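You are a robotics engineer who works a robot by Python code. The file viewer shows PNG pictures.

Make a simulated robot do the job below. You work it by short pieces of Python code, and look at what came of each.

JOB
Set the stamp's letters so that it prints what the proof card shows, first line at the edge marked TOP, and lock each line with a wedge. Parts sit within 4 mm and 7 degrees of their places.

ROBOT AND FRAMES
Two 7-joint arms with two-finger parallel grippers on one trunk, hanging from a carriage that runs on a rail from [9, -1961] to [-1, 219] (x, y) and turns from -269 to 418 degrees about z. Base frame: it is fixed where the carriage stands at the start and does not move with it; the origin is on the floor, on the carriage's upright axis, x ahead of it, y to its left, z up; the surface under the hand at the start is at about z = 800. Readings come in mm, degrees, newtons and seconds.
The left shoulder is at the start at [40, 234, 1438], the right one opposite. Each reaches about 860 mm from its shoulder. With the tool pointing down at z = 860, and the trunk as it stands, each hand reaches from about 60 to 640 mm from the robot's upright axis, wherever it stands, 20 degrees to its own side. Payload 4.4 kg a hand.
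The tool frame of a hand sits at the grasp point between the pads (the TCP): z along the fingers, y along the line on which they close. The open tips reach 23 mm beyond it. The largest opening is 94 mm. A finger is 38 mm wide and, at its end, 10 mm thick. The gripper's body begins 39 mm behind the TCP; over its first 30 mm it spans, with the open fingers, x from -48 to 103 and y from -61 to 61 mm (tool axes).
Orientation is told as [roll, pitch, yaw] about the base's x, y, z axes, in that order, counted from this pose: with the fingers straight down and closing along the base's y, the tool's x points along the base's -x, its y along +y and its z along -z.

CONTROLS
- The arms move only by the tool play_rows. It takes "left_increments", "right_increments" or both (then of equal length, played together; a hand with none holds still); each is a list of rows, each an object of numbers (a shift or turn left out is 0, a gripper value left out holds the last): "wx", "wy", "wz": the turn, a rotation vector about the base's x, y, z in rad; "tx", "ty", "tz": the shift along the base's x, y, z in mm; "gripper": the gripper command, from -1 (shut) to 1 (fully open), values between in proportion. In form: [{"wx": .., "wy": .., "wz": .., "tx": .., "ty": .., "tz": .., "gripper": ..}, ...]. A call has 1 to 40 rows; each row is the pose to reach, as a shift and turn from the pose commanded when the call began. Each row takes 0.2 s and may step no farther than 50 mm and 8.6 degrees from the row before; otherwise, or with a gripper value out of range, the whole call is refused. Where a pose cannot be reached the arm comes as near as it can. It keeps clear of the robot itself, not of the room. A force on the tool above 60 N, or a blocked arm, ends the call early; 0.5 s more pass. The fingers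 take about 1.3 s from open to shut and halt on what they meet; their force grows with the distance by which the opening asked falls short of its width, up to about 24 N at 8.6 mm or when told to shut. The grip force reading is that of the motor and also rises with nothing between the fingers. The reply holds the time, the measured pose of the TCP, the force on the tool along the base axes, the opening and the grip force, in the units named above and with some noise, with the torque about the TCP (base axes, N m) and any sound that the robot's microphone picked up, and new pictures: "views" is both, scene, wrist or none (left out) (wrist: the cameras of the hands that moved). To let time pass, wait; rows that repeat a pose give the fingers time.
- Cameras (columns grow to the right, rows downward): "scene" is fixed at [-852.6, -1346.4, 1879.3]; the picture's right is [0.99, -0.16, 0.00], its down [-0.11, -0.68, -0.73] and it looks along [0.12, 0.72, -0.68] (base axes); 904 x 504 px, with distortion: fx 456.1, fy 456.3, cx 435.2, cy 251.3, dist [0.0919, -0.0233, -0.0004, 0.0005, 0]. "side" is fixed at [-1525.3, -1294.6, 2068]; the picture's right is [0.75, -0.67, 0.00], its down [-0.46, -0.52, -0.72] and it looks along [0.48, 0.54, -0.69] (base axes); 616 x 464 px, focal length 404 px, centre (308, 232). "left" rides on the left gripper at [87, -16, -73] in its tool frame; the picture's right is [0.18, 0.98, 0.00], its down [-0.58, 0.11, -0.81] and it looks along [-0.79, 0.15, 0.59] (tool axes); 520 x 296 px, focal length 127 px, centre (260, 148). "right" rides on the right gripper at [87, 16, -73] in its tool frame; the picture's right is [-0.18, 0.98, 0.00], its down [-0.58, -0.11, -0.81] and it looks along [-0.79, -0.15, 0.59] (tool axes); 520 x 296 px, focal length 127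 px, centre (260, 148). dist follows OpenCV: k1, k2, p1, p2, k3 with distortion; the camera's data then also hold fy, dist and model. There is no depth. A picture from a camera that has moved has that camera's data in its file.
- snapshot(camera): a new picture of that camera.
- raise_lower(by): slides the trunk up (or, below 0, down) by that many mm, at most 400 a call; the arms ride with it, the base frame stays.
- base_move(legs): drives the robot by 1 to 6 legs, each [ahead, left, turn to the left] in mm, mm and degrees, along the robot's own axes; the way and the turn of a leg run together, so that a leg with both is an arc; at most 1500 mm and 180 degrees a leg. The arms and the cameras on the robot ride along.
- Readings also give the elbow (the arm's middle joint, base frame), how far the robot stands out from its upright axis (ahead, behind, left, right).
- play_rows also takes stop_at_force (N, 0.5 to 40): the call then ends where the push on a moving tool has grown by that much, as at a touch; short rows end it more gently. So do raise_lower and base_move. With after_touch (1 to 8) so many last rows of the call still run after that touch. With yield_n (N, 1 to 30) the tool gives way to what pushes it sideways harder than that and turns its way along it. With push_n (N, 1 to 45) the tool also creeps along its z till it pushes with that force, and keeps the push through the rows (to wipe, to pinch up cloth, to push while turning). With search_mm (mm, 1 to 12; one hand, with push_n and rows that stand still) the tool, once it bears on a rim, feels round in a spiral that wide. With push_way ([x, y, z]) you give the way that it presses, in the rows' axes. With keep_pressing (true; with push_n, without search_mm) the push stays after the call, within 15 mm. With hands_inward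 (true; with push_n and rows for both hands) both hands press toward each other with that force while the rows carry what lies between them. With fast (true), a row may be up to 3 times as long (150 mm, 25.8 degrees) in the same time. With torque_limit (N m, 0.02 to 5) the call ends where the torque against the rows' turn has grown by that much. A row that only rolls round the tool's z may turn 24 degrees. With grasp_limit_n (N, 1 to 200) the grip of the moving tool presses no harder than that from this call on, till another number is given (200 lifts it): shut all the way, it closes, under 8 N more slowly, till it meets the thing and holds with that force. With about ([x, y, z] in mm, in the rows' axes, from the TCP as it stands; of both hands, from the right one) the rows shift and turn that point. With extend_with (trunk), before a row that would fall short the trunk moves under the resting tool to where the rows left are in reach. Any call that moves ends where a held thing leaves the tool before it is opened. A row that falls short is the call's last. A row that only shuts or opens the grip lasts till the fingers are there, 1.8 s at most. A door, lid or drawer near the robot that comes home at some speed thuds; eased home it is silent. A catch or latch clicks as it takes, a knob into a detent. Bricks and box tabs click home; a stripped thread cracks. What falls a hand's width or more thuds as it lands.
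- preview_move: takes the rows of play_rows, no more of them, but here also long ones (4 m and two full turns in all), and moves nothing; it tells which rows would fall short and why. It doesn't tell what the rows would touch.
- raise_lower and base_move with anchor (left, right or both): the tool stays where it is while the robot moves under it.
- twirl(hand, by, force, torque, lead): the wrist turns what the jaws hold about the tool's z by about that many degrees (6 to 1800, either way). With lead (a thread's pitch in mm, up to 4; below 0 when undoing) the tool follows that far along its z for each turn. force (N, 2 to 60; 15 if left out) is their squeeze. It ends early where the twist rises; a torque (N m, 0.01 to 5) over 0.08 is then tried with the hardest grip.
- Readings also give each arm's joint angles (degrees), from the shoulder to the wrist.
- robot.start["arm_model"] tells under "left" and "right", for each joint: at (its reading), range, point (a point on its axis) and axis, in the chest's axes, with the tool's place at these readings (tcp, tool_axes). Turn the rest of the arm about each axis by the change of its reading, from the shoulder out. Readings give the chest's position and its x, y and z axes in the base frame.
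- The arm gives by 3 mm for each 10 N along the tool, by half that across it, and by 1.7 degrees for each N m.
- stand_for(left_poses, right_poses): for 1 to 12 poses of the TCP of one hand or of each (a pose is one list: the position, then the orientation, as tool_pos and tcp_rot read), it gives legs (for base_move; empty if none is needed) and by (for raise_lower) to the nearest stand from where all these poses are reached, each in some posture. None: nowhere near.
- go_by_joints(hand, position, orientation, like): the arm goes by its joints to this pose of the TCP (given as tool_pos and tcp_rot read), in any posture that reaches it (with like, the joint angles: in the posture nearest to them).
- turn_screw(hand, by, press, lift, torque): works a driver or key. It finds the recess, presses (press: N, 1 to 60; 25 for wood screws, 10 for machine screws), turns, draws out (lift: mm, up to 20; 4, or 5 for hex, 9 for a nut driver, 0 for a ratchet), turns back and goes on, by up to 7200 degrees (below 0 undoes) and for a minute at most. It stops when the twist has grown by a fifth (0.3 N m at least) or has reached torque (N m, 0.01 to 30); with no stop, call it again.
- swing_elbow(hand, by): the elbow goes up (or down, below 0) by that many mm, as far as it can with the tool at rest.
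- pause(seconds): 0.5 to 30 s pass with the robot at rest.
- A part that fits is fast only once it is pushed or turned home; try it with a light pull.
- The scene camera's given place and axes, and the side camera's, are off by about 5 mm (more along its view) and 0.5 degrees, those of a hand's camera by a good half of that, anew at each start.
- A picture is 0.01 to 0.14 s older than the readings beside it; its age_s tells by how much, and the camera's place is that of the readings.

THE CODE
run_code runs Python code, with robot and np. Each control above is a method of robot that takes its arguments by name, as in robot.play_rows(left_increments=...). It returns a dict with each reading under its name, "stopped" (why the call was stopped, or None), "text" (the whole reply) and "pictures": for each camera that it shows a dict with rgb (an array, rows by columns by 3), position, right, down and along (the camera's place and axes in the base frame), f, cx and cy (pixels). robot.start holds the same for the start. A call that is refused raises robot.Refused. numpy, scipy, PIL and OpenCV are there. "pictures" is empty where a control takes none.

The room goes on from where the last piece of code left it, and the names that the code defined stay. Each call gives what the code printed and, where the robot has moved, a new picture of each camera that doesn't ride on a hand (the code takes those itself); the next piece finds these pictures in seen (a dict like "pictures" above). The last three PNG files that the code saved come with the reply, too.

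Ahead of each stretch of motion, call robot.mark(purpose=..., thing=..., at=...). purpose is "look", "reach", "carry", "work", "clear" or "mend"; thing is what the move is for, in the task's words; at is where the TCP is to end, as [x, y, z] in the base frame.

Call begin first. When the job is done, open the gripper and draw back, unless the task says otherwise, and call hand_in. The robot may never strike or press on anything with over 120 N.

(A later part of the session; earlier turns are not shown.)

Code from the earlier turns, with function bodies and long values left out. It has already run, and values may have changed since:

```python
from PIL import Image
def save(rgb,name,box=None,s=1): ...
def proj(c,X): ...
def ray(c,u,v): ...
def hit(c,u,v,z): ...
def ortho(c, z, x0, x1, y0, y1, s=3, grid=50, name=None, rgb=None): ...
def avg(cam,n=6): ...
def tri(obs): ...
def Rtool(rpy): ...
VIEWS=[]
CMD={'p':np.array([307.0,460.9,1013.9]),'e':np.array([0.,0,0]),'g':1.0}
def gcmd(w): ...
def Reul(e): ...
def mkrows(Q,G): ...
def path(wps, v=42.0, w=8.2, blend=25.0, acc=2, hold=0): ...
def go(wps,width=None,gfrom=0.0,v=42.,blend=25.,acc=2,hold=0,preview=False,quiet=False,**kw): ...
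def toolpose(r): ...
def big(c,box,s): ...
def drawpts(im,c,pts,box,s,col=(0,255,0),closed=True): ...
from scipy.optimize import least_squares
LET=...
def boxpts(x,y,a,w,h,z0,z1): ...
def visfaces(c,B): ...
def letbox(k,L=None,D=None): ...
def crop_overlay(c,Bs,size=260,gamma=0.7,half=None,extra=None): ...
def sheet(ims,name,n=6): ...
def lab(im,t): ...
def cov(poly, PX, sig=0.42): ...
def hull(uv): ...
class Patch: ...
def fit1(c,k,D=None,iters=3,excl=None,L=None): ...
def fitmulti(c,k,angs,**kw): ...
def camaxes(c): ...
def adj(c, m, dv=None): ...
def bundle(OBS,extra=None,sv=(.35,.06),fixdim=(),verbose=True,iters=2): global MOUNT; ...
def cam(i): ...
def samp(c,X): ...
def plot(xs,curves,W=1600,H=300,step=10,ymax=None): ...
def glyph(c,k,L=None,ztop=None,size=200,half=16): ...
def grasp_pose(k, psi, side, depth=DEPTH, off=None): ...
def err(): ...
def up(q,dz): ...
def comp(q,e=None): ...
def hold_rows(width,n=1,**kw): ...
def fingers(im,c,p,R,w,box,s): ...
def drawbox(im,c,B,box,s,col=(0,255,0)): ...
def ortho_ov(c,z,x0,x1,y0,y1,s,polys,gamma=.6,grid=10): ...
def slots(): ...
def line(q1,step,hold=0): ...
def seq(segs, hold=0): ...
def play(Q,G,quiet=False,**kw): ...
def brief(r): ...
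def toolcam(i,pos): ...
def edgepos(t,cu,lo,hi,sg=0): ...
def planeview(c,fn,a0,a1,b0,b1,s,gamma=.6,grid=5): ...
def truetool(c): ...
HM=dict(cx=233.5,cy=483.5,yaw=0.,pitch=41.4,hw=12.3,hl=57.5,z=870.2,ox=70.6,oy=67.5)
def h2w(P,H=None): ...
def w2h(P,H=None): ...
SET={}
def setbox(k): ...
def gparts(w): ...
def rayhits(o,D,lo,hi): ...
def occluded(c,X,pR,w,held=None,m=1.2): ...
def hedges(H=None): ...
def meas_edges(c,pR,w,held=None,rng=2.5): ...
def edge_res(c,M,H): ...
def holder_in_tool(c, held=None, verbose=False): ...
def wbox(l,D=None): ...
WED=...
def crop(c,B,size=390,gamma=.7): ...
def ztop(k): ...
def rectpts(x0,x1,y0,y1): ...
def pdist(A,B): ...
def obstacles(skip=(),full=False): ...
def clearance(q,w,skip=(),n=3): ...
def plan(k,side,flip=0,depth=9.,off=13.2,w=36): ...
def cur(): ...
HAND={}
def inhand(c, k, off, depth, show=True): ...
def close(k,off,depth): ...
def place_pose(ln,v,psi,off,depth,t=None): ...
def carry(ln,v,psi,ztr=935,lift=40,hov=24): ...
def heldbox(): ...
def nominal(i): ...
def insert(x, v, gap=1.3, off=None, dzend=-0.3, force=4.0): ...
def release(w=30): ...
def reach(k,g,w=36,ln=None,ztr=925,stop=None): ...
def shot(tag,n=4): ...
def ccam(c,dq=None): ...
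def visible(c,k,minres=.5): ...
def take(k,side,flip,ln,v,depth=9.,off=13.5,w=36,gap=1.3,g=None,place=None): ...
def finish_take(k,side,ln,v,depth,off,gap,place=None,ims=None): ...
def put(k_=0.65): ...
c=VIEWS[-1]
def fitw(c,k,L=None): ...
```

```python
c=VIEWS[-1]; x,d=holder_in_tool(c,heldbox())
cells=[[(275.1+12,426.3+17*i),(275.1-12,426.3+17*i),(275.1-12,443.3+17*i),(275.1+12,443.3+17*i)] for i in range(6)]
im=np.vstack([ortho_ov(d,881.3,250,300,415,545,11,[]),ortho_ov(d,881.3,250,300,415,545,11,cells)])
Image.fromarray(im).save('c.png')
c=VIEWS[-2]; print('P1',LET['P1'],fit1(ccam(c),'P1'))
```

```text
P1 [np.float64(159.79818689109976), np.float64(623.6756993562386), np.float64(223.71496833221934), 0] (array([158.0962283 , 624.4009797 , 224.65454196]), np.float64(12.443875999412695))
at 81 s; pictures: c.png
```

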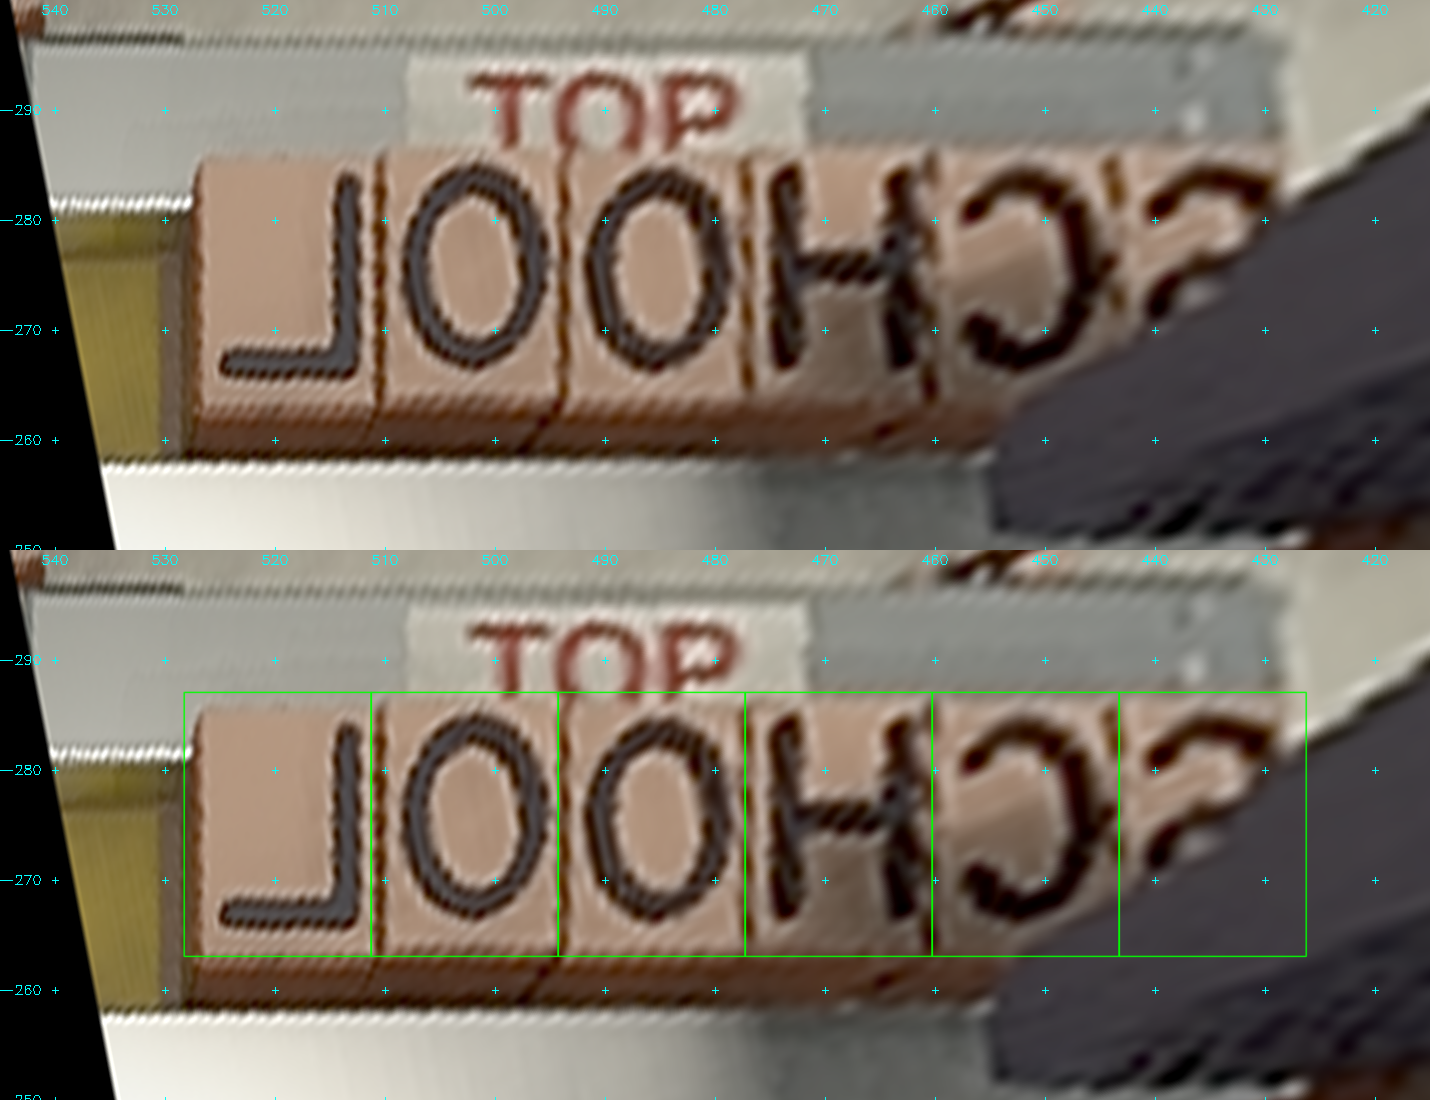

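```python
d=ccam(VIEWS[5])
b1=hit(d,234.0,36.0,799.2); b2=hit(d,355.5,64,799.2); print('cradle foot',b1.round(1),b2.round(1))
for uv in ((225.1,54.5),(378.7,85.5),(300,70.5)):
    r_=ray(d,*uv); t=(b1[1]-d['position'][1])/r_[1]; print((d['position']+t*r_).round(1))
d=ccam(VIEWS[5]); 
Image.fromarray(planeview(d,lambda a,b:np.stack([a,a*0+b1[1],1000-b],-1),140,330,120,210,8,grid=10)).save('c.png')
i=[j for j,v in enumerate(VIEWS) if v['tag']=='L2 hover'][0]; x,d=holder_in_tool(VIEWS[i],heldbox())
b1=hit(d,140+750/5,20+207/5,799.2); b2=hit(d,140+108/5,20+66/5,799.2); print('cradle foot +y',b1.round(1),b2.round(1))
for uv in ((140+793/5,20+313/5),):
    r_=ray(d,*uv); t=(b1[1]-d['position'][1])/r_[1]; print((d['position']+t*r_).round(1))
HAND['v']=nominal(0)+0.3
r=insert(np.r_[CMD['p'][:2]+.65*(HAND['x'][:2]-CMD['p'][:2]),0,0],HAND['v'],1.6); c=shot('S2 seated')
save(255*(np.clip(c['rgb'],0,255)/255)**.6,'b.png',(200,60,330,170),5)
```

```text
cradle foot [312.9 408.5 799.2] [152.4 407.8 799.2]
[313.9 408.5 856.8]
[149.7 408.5 852.7]
[242.9 408.5 857.1]
cradle foot +y [312.7 561.7 799.2] [153.8 561.3 799.2]
[314.4 561.7 855.6]
  correction -0.22 -1.28, down -25.3
t 83.8 pos [233.5, 447.2, 897.0] rot [-0.1, 0.1, -89.7] F [-0.1, 0.1, -0.6] T [-0.03, 0.01, 0.01] w 23.4 gf 13.4 
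  short of the floor by 0.0
at 84 s; pictures: scene, side, c.png, b.png
```

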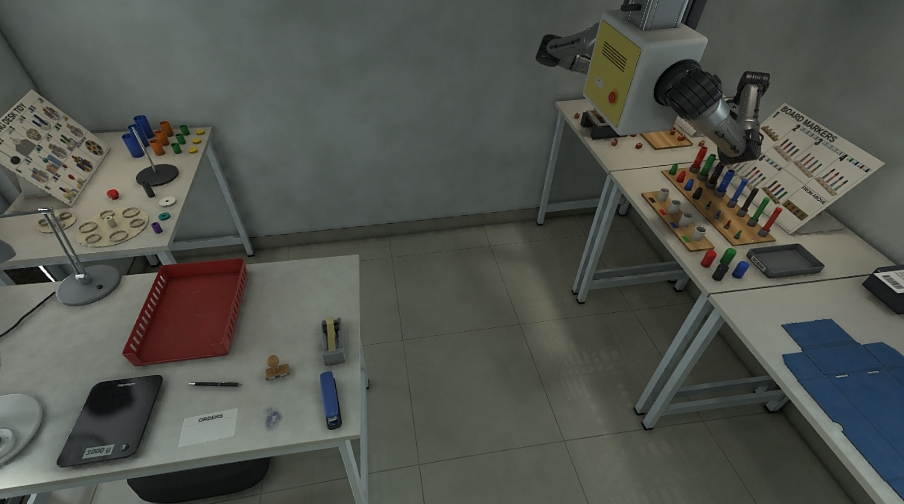

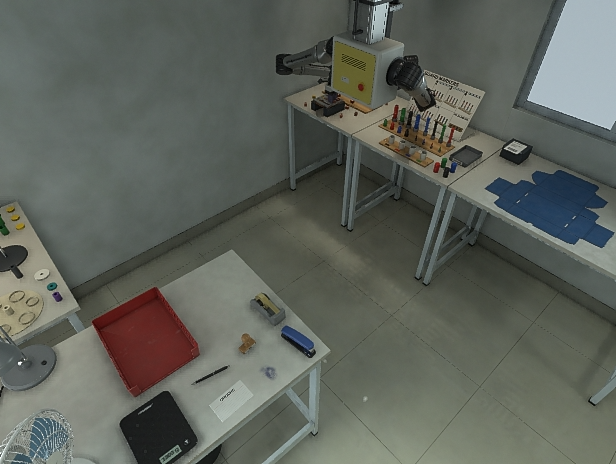

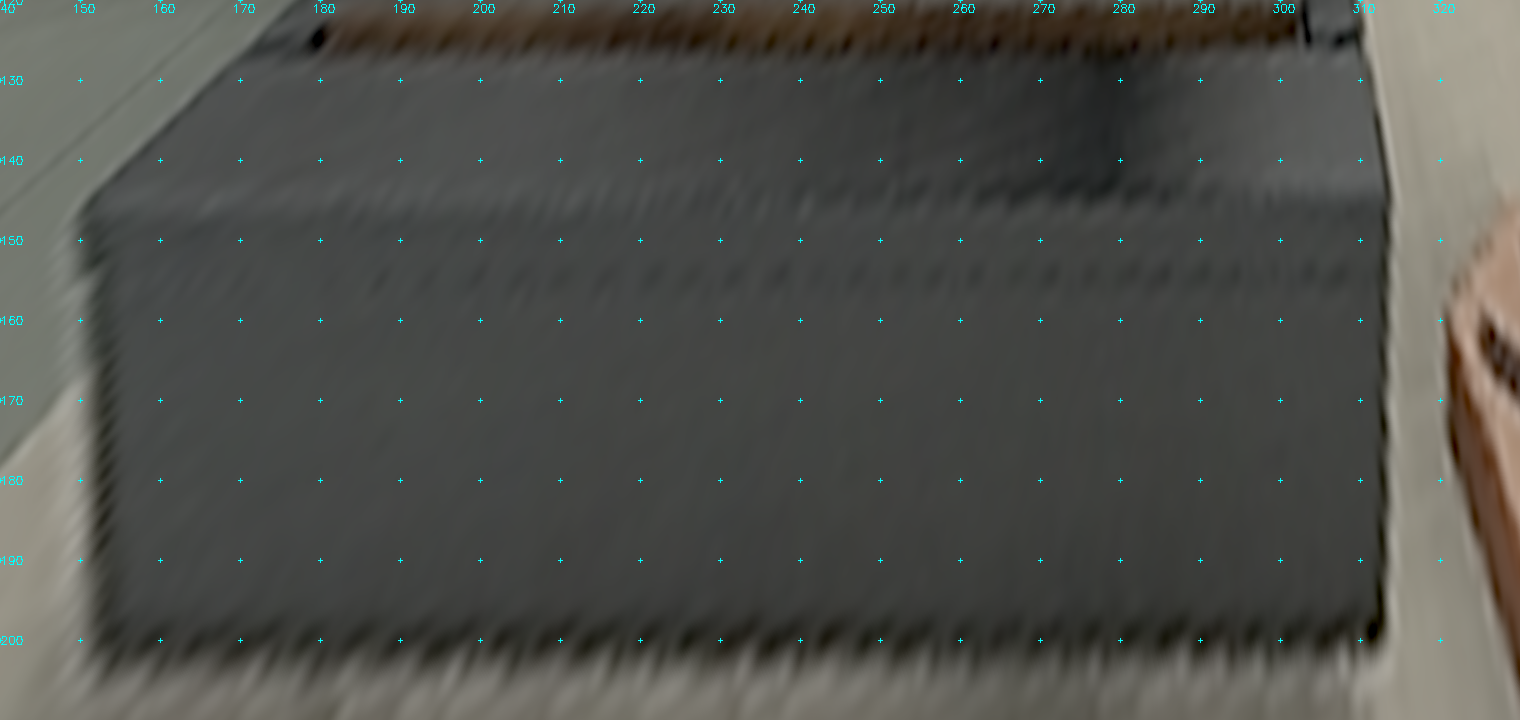

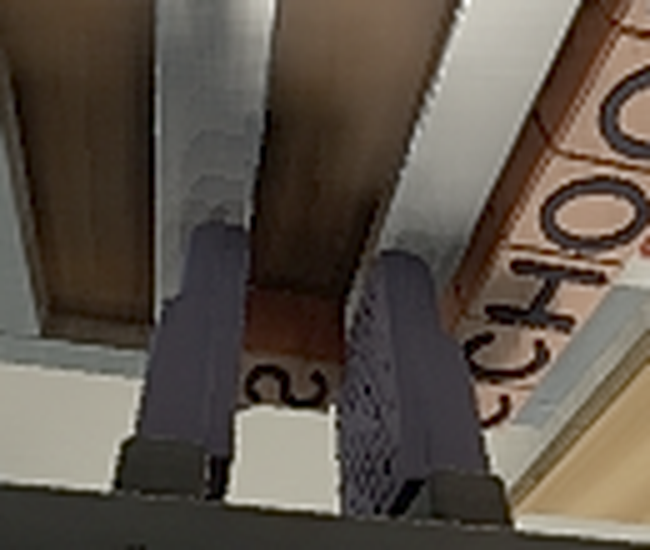

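```python
def obstacles(skip=(),full=False):
    O={'tray':(rectpts(373,535,270,695),809.),'lip1':(rectpts(373,378,270,695),811.7),'lip2':(rectpts(526,535,270,695),812.),'cradle':(rectpts(151,314,407,563),857.),'rim':(rectpts(162,305,415,553),869.6),
       'card1':(rectpts(578,620,340,605),850.),'card2':(rectpts(620,730,340,620),1000.),'wall':(rectpts(0,800,818,900),2000.),'pens':(rectpts(330,520,-200,120),920.)}
    if full: O['set']=(rectpts(179,288,425,543),882.5)
    for k in LET:
        if k not in skip and k not in SET: O[k]=(letbox(k)[:4,:2],ztop(k)+1)
    return O
def nominal(i): return -49.8+16.75*i
release()
take('U',1,0,1,nominal(1),depth=6.2,w=33,gap=1.6)
```

```text
U [356.7 541.2 835.8   0.    0.  -70.6] [(1.1, 'lip1', 'tip'), (3.8, 'tray', 'tip'), (5.2, 'rim', 'rail')]
t 87.0 pos [357.1, 540.5, 837.4] rot [-0.2, 0.0, -70.7] F [0.0, -0.5, 2.6] T [0.05, -0.03, 0.01] w 33.2 gf 0.1 
  in hand: bottom edge 2.04 (69) top edge 2.50 (18)
t 88.3 pos [357.3, 540.5, 837.3] rot [0.0, -0.2, -70.6] F [-0.07, -0.1, 2.5] T [0.09, 0.01, 0.05] w 23.1 gf 13.9 
  in hand: bottom edge 1.95 (68) top edge 2.62 (20)
t 93.5 pos [232.8, 467.2, 925.1] rot [-0.1, -0.1, 90.1] F [0.3, 0.5, -0.2] T [0.0, -0.02, -0.02] w 23.1 gf 13.8 
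  tool by holder [233.66 468.73  90.15] by camera pose [233.68 468.83 923.31  89.98] edges 14 2 rms 0.11
  cmd [233.4  468.07 923.7 ] off 15.08
  in hand: bottom edge 3.19 (75) top edge 2.55 (31)
at 94 s; pictures: scene, side, a.png
```

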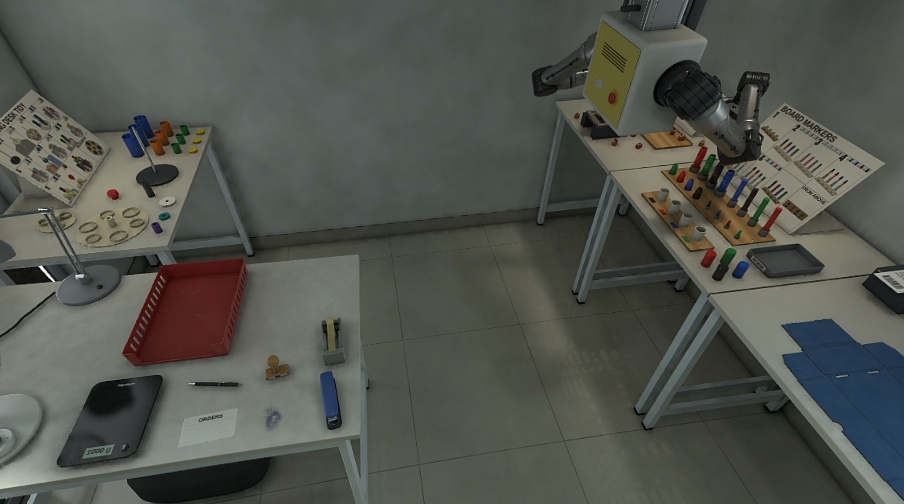

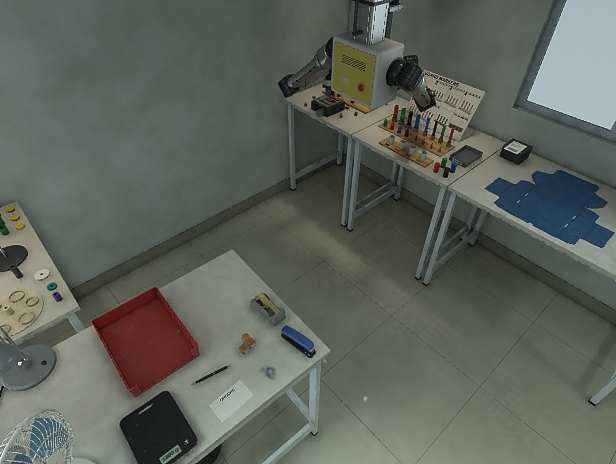

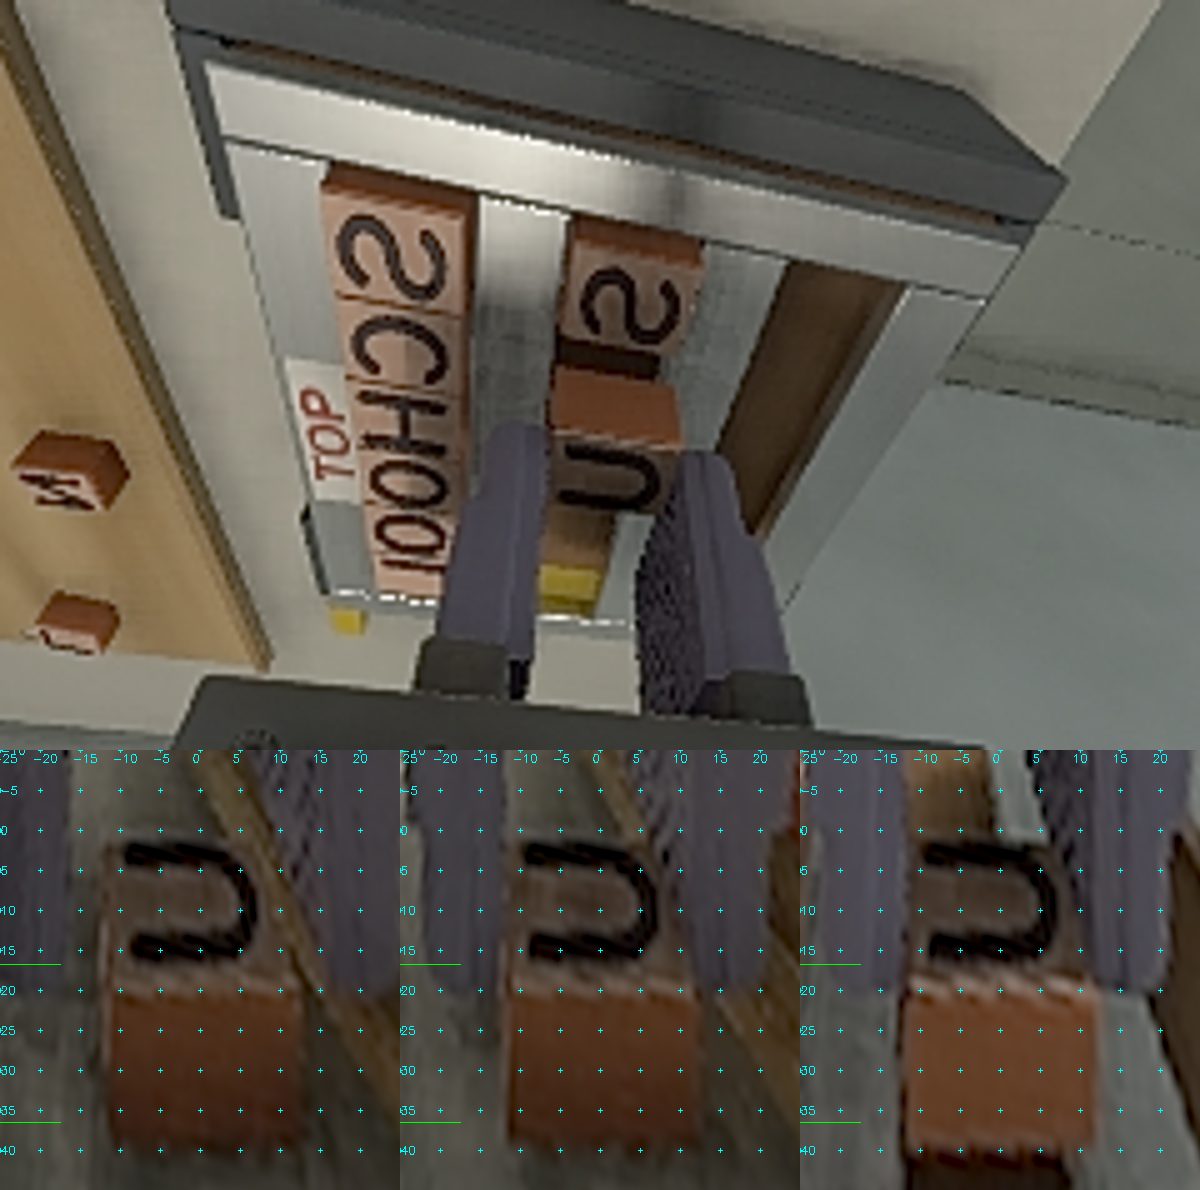

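```python
put()
take('P2',1,0,1,nominal(2),depth=7.5,w=33,gap=1.5)
```

```text
correction -0.16 -2.03, down -25.3
t 95.9 pos [232.0, 466.4, 898.8] rot [-0.2, 0.0, 89.9] F [0.9, 0.1, 1.1] T [-0.02, 0.03, -0.03] w 23.1 gf 14.1 
  short of the floor by 0.0
P2 [216.9 363.8 834.5   0.    0.  127.7] [(3.9, 'rim', 'rail'), (5.7, 'cradle', 'blk'), (7.9, 'set', 'rail')]
t 99.2 pos [216.4, 364.5, 834.3] rot [-0.3, -0.2, 127.8] F [0.3, 0.1, -0.1] T [0.01, 0.01, 0.01] w 33.4 gf 0.0 
  in hand: bottom edge 1.42 (98) top edge 2.01 (26)
t 100.2 pos [216.4, 364.4, 834.2] rot [-0.3, -0.2, 127.8] F [0.05, 0.01, 0.23] T [0.0, -0.02, 0.02] w 23.2 gf 13.9 
  in hand: bottom edge 1.07 (87) top edge 1.83 (26)
t 102.4 pos [233.1, 484.3, 922.9] rot [0.0, -0.2, 90.3] F [-0.2, 0.0, 0.3] T [0.01, -0.01, -0.01] w 23.2 gf 14.1 
  tool by holder [234.55 484.79  90.37] by camera pose [235.06 484.13 922.08  90.35] edges 15 2 rms 0.12
  cmd [233.37 484.05 922.14] off 14.41
  in hand: bottom edge 3.01 (103) top edge 1.94 (32)
at 102 s; pictures: scene, side, b.png, a.png
```

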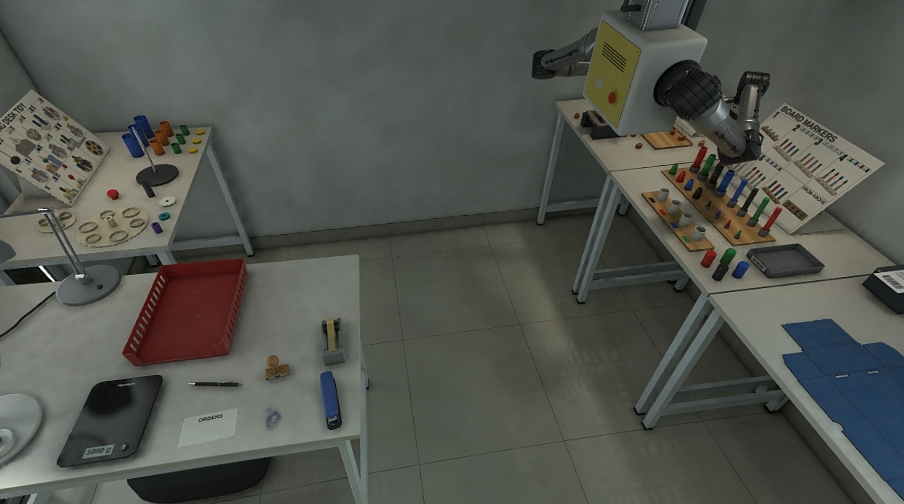

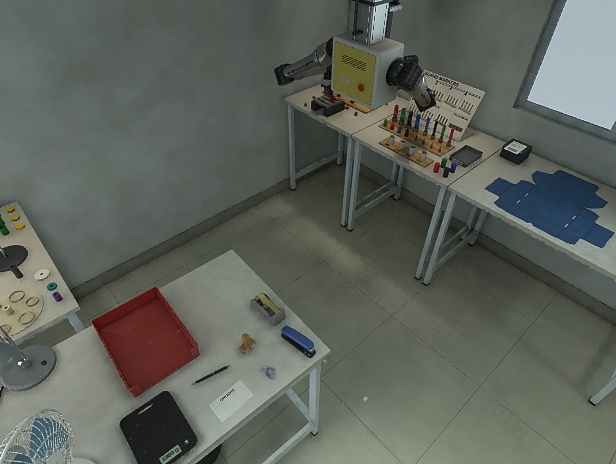

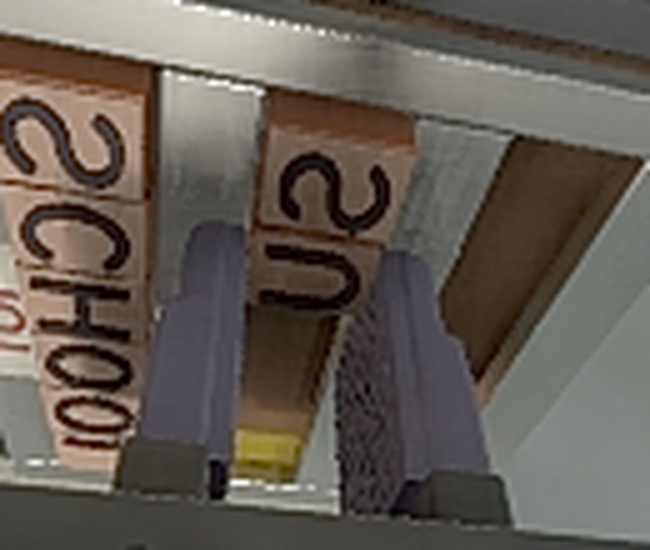

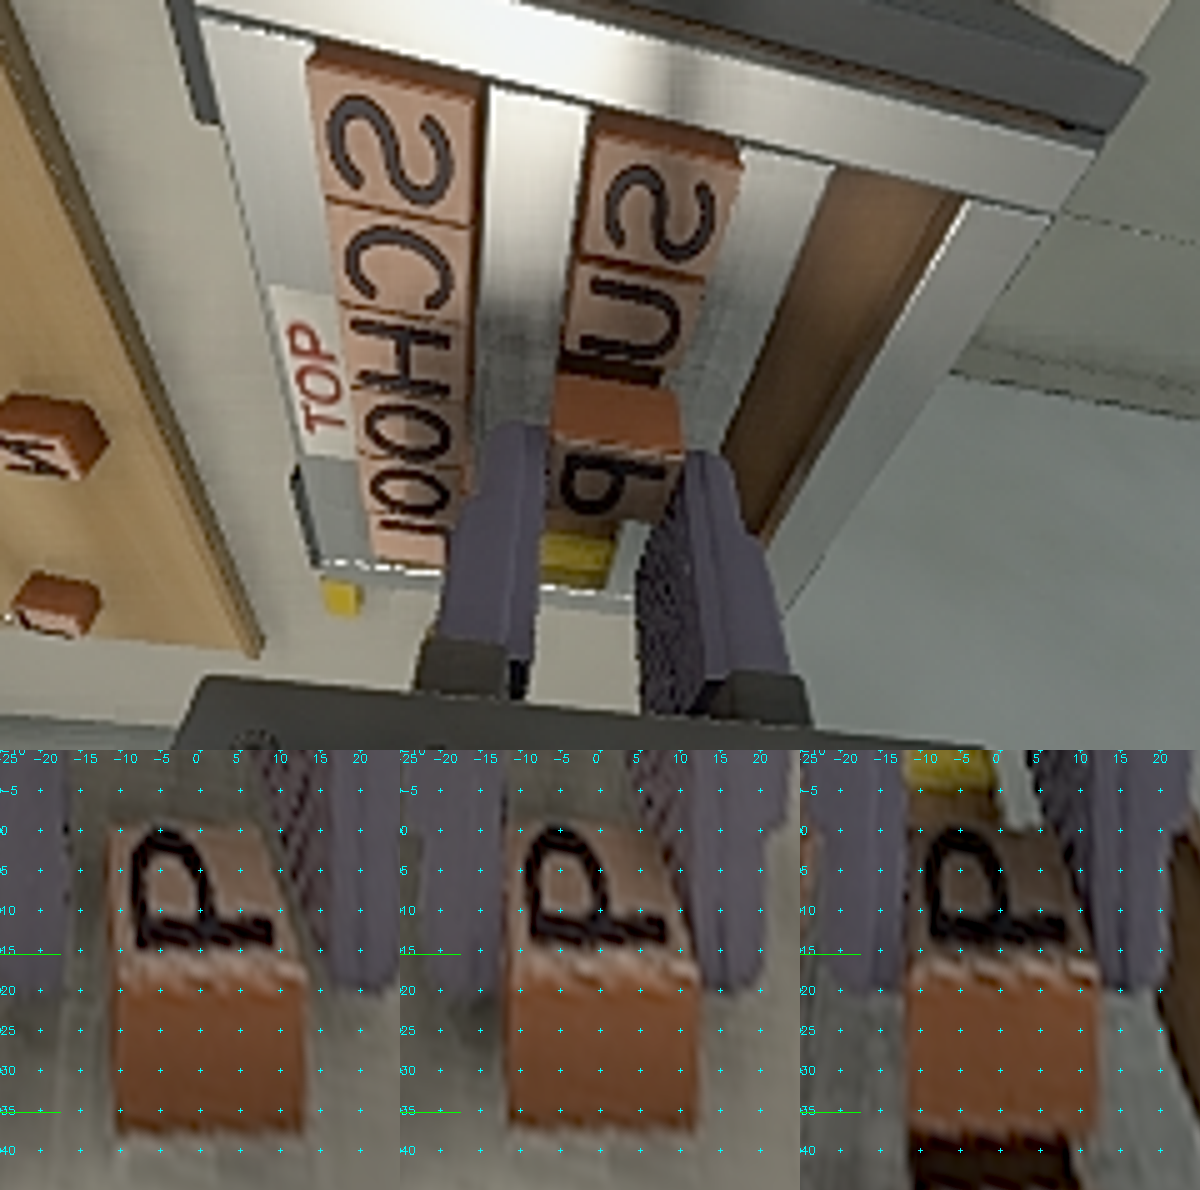

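```python
def slots(): return [[h2w([(1-ln)*HM['pitch']+a*HM['hw'],b*HM['hl'],0])[:2] for a,b in ((1,-1),(-1,-1),(-1,1),(1,1))] for ln in range(3)]+[[h2w([a*71.0,b*68.0,0])[:2] for a,b in ((1,-1),(-1,-1),(-1,1),(1,1))]]
c=VIEWS[-1]; x,d=holder_in_tool(c,heldbox(),True)
Image.fromarray(ortho_ov(d,HM['z'],155,315,405,500,9,slots())).save('c.png')
```

```text
tool by holder [234.55 484.79  90.37] by camera pose [235.06 484.13 922.08  90.35] edges 15 2 rms 0.12
at 102 s; pictures: c.png
```

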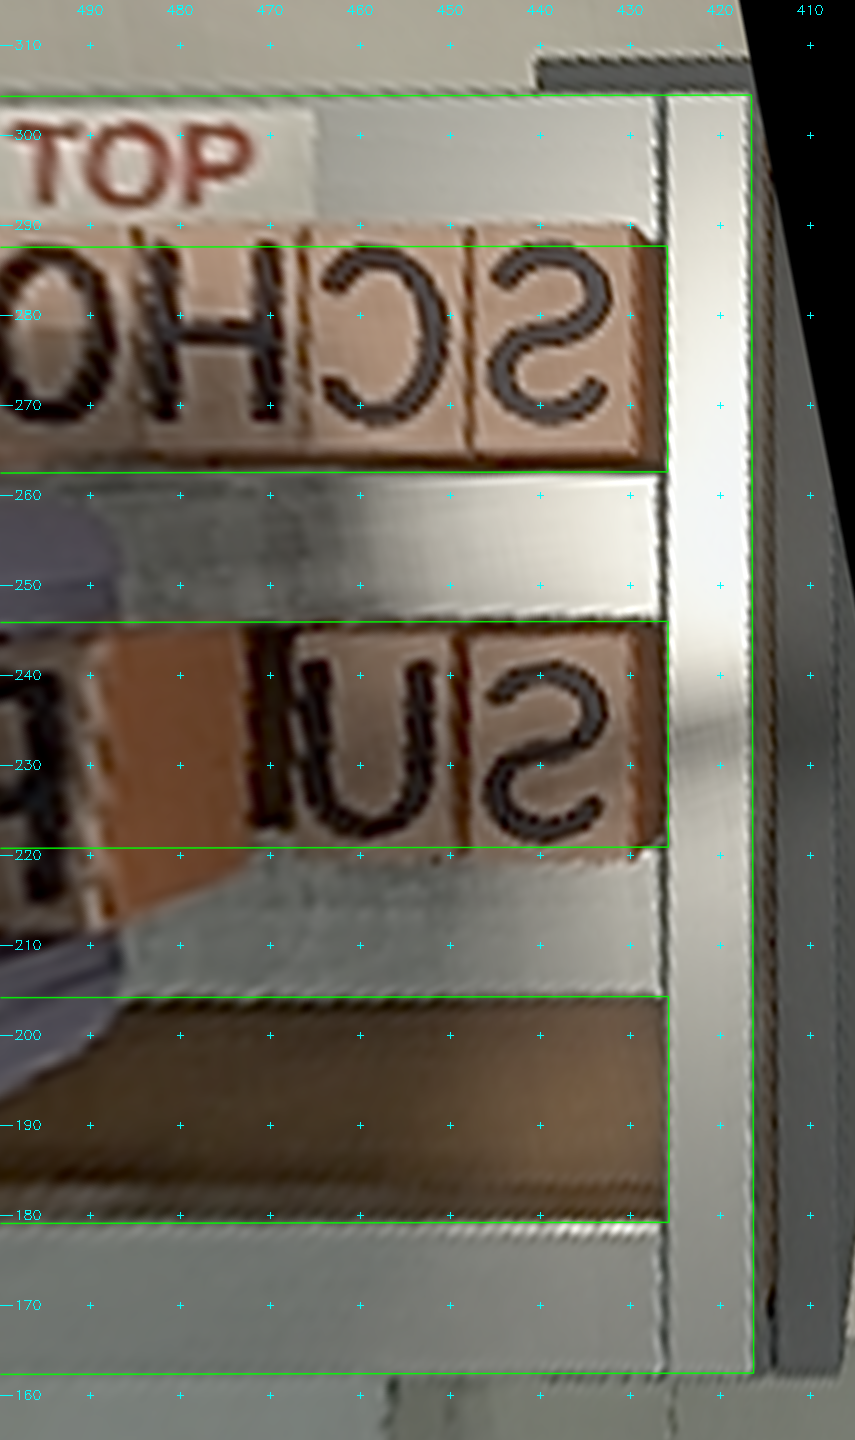

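```python
put(0.8)
LET['P1'][:3]=[159.3,623.8,224]
take('P1',1,0,1,nominal(3),depth=8.,w=34,gap=1.5)
```

```text
correction -0.94 -2.09, down -25.3
t 104.9 pos [233.2, 483.1, 897.2] rot [0.0, -0.3, 89.8] F [-0.2, 0.2, 0.4] T [0.0, 0.02, 0.01] w 23.2 gf 14.3 
  short of the floor by 0.0
P1 [168.7 614.1 834.    0.    0.  -46. ] [(9.0, 'rim', 'rail'), (11.8, 'cradle', 'blk'), (12.7, 'set', 'body')]
t 110.6 pos [169.2, 614.5, 834.2] rot [0.0, 0.0, -46.0] F [-0.2, 0.2, -0.4] T [0.01, 0.0, 0.0] w 34.2 gf 0.0 
  in hand: bottom edge -0.00 (77) top edge 0.68 (29)
t 111.7 pos [169.3, 614.6, 834.2] rot [0.0, 0.0, -46.0] F [-0.07, 0.07, 0.26] T [-0.03, 0.02, 0.0] w 23.1 gf 14.1 
  in hand: bottom edge 0.08 (77) top edge 0.70 (29)
t 116.4 pos [234.8, 499.4, 921.8] rot [0.0, -0.3, 90.1] F [-0.2, 0.0, -0.2] T [-0.01, 0.0, -0.01] w 23.1 gf 13.4 
  tool by holder [234.16 500.34  89.91] by camera pose [234.06 500.21 921.9   89.96] edges 16 3 rms 0.19
  cmd [233.35 500.06 921.34] off 13.67
  in hand: bottom edge 1.75 (101) top edge 0.70 (33)
at 116 s; pictures: scene, side, b.png, a.png
```

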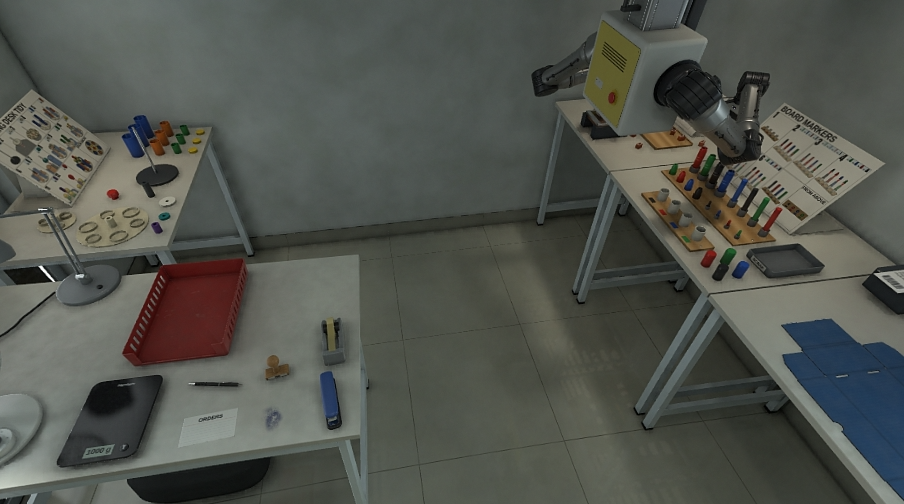

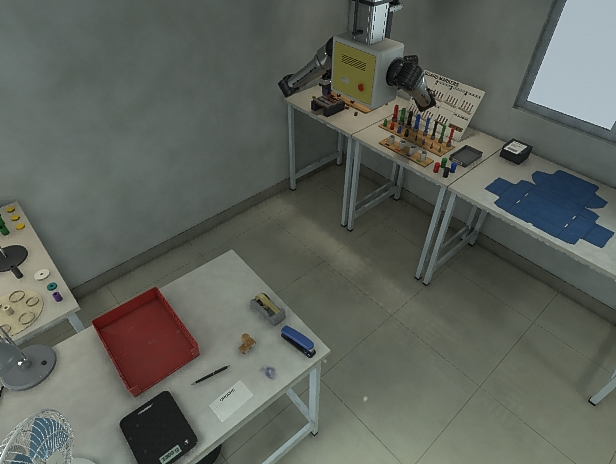

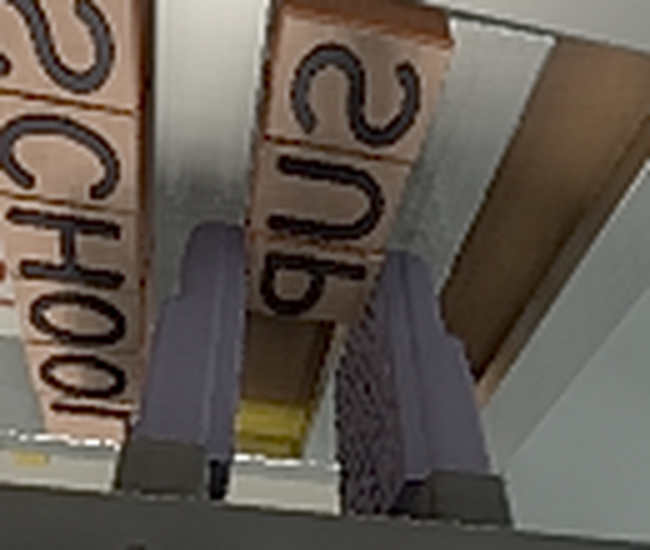

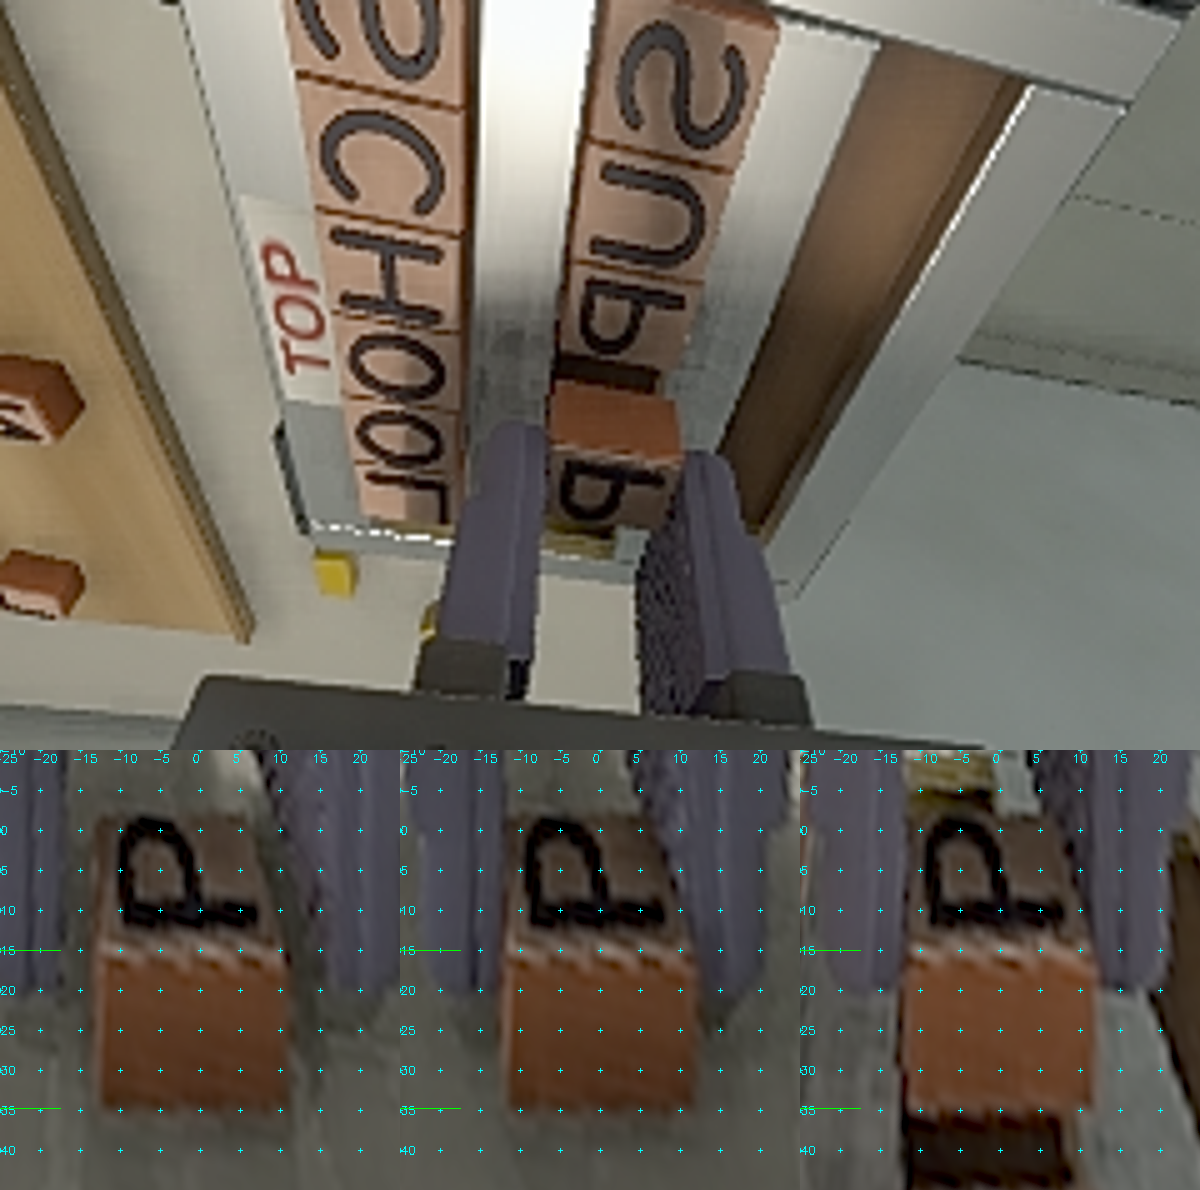

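```python
put(0.75)
LET['L1'][:3]=[443.6,654.3,168.8]
take('L1',-1,0,1,nominal(4),gap=1.5)
```

```text
correction -0.61 -1.71, down -25.3
t 118.7 pos [233.2, 497.7, 897.2] rot [0.1, -0.3, 90.0] F [0.5, -0.1, -0.2] T [0.04, 0.0, 0.0] w 23.1 gf 14.0 
  short of the floor by 0.0
L1 [441.  641.1 842.8   0.    0.   78.8] [(10.8, 'tray', 'tip'), (32.4, 'lip1', 'tip'), (53.9, 'lip2', 'tip')]
t 122.3 pos [439.4, 641.2, 842.5] rot [0.1, 0.0, 78.7] F [-0.6, 0.5, -0.2] T [-0.06, -0.02, -0.01] w 36.3 gf 0.0 
  in hand: bottom edge 1.99 (30) top edge 1.41 (9)
t 123.2 pos [440.7, 641.2, 843.1] rot [0.1, 0.0, 78.7] F [-0.03, -0.11, 0.0] T [0.01, 0.03, -0.01] w 23.3 gf 13.2 
  in hand: bottom edge 1.14 (35) top edge 1.42 (7)
t 128.4 pos [234.7, 515.5, 920.1] rot [-0.1, -0.3, -89.8] F [-0.1, -0.8, 0.5] T [0.02, 0.04, 0.0] w 23.1 gf 13.6 
  tool by holder [234.07 514.6  -90.09] by camera pose [233.02 515.49 919.95 -90.08] edges 23 6 rms 0.21
  cmd [233.32 515.67 920.66] off -12.53
  in hand: bottom edge 2.53 (38) top edge 1.59 (10)
at 128 s; pictures: scene, side, b.png, a.png
```

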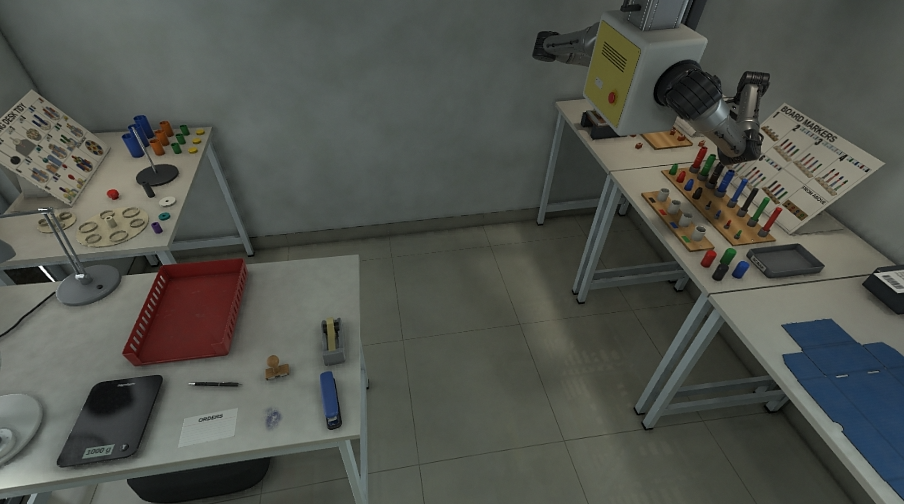

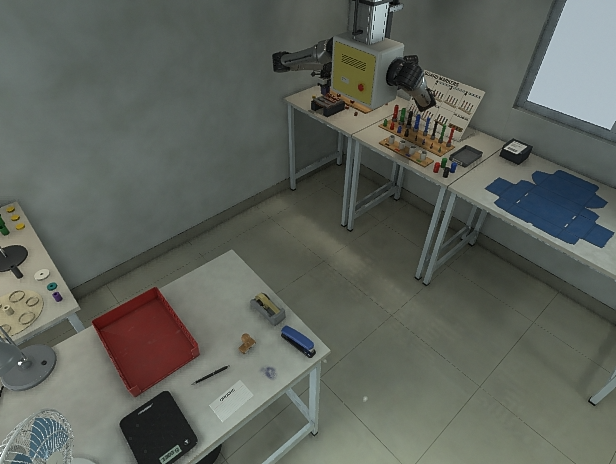

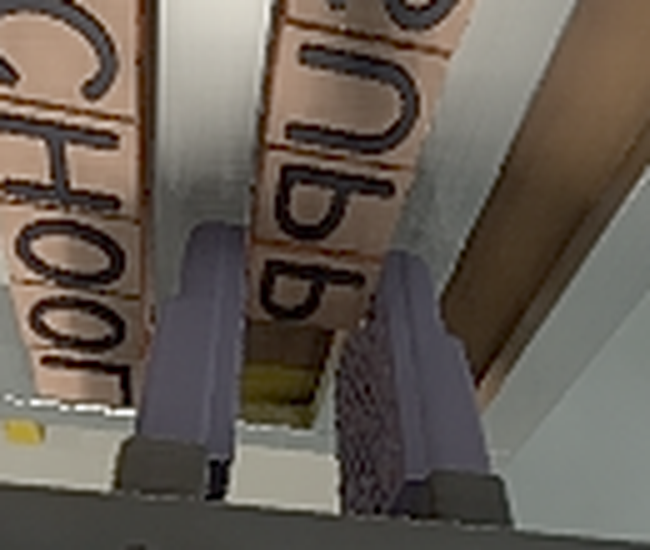

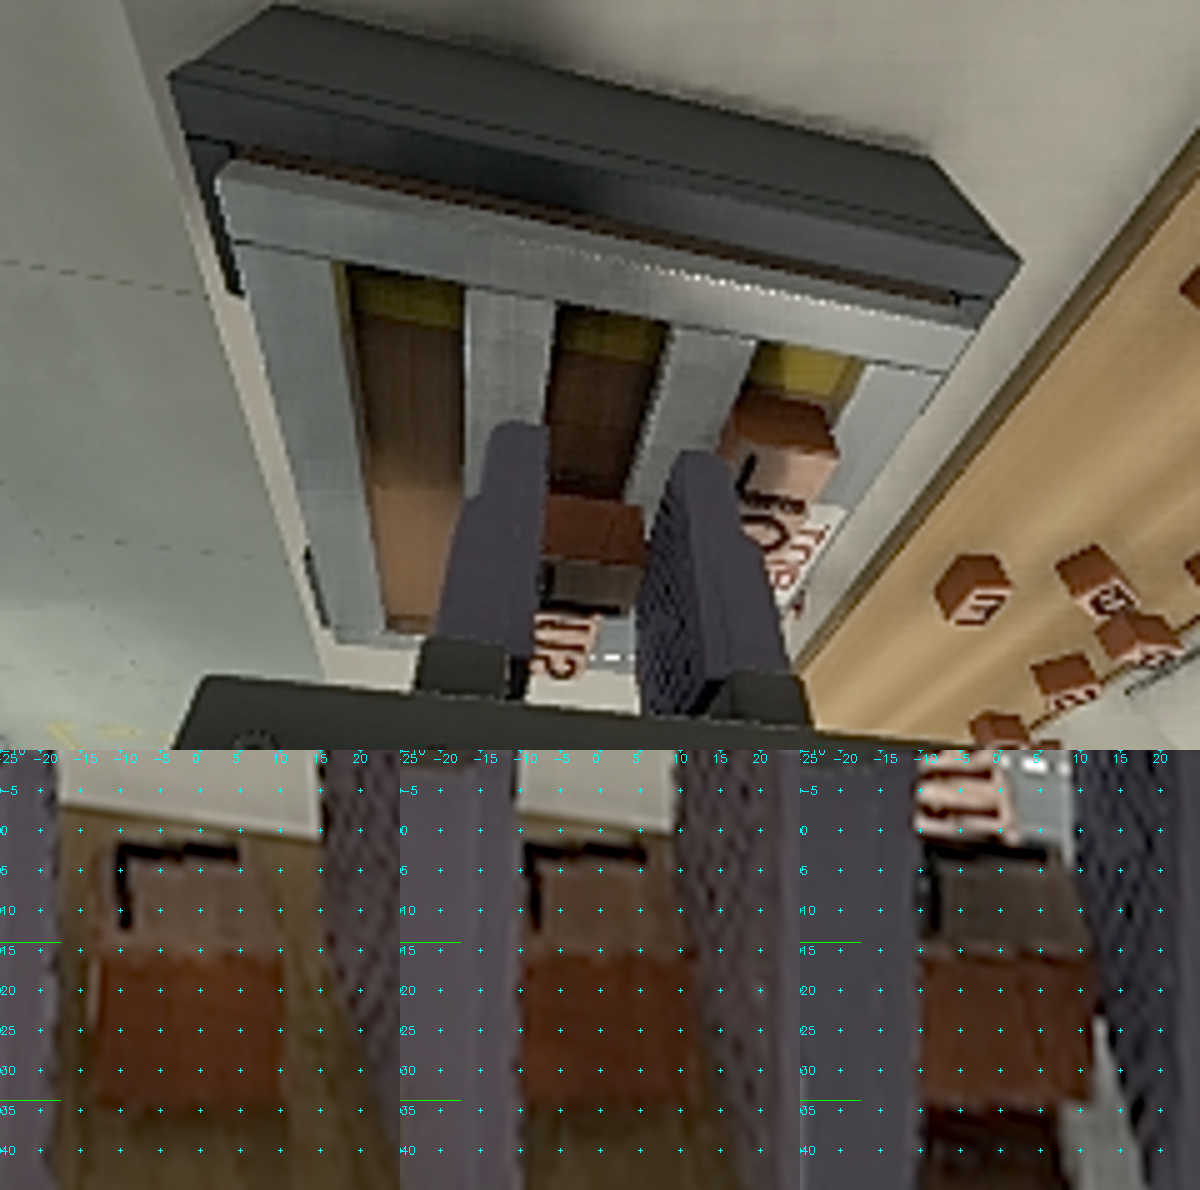

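```python
put(0.75)
g=plan('Y',1,0,9,13.5); print(g,clearance(g,36,['Y']))
st=up(g,55)
q0=cur(); robot.mark(purpose='reach',thing='letter Y for line 2',at=g[:3].round(1).tolist())
a=q0.copy(); a[2]=927; b=g+(q0-g)*.3; b[2]=927
r=go([a,b,st],width=36,gfrom=.3,blend=25,acc=3); c=shot('Y approach'); print(r['left_joint angles'],r['left_elbow'])
for k in LET:
    if k not in SET and k[0]!='W' and (k=='Y' or visible(c,k)): print(k,np.round(LET[k][:3],1),fit1(ccam(c),k,iters=2))
save(255*(np.clip(c['rgb'],0,255)/255)**.7,'a.png',(60,0,460,170),4)
```

```text
correction -0.56 -0.69, down -25.3
t 130.8 pos [232.5, 514.9, 895.9] rot [-0.2, -0.1, -89.8] F [-0.1, -1.1, -0.7] T [-0.05, 0.01, 0.0] w 23.1 gf 13.1 
  short of the floor by 0.0
[588.25401855 264.59807573 832.95211035   0.           0.
 -53.03384254] [(20.4, 'lip2', 'tip'), (20.5, 'tray', 'tip'), (20.7, 'card2', 'body')]
t 135.0 pos [586.4, 264.3, 889.0] rot [-0.2, 0.0, -53.2] F [0.8, 0.2, -0.3] T [-0.02, -0.02, -0.01] w 36.3 gf 0.1 
[37.7, 22.5, -31.7, 72.6, 36.0, -97.3, -32.6] [279.6, 361.6, 1036.9]
Y [580.1 275.4 217. ] (array([582.03057642, 276.59269677, 217.82166118]), np.float64(9.062724984722548))
at 135 s; pictures: scene, side, b.png, a.png
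```

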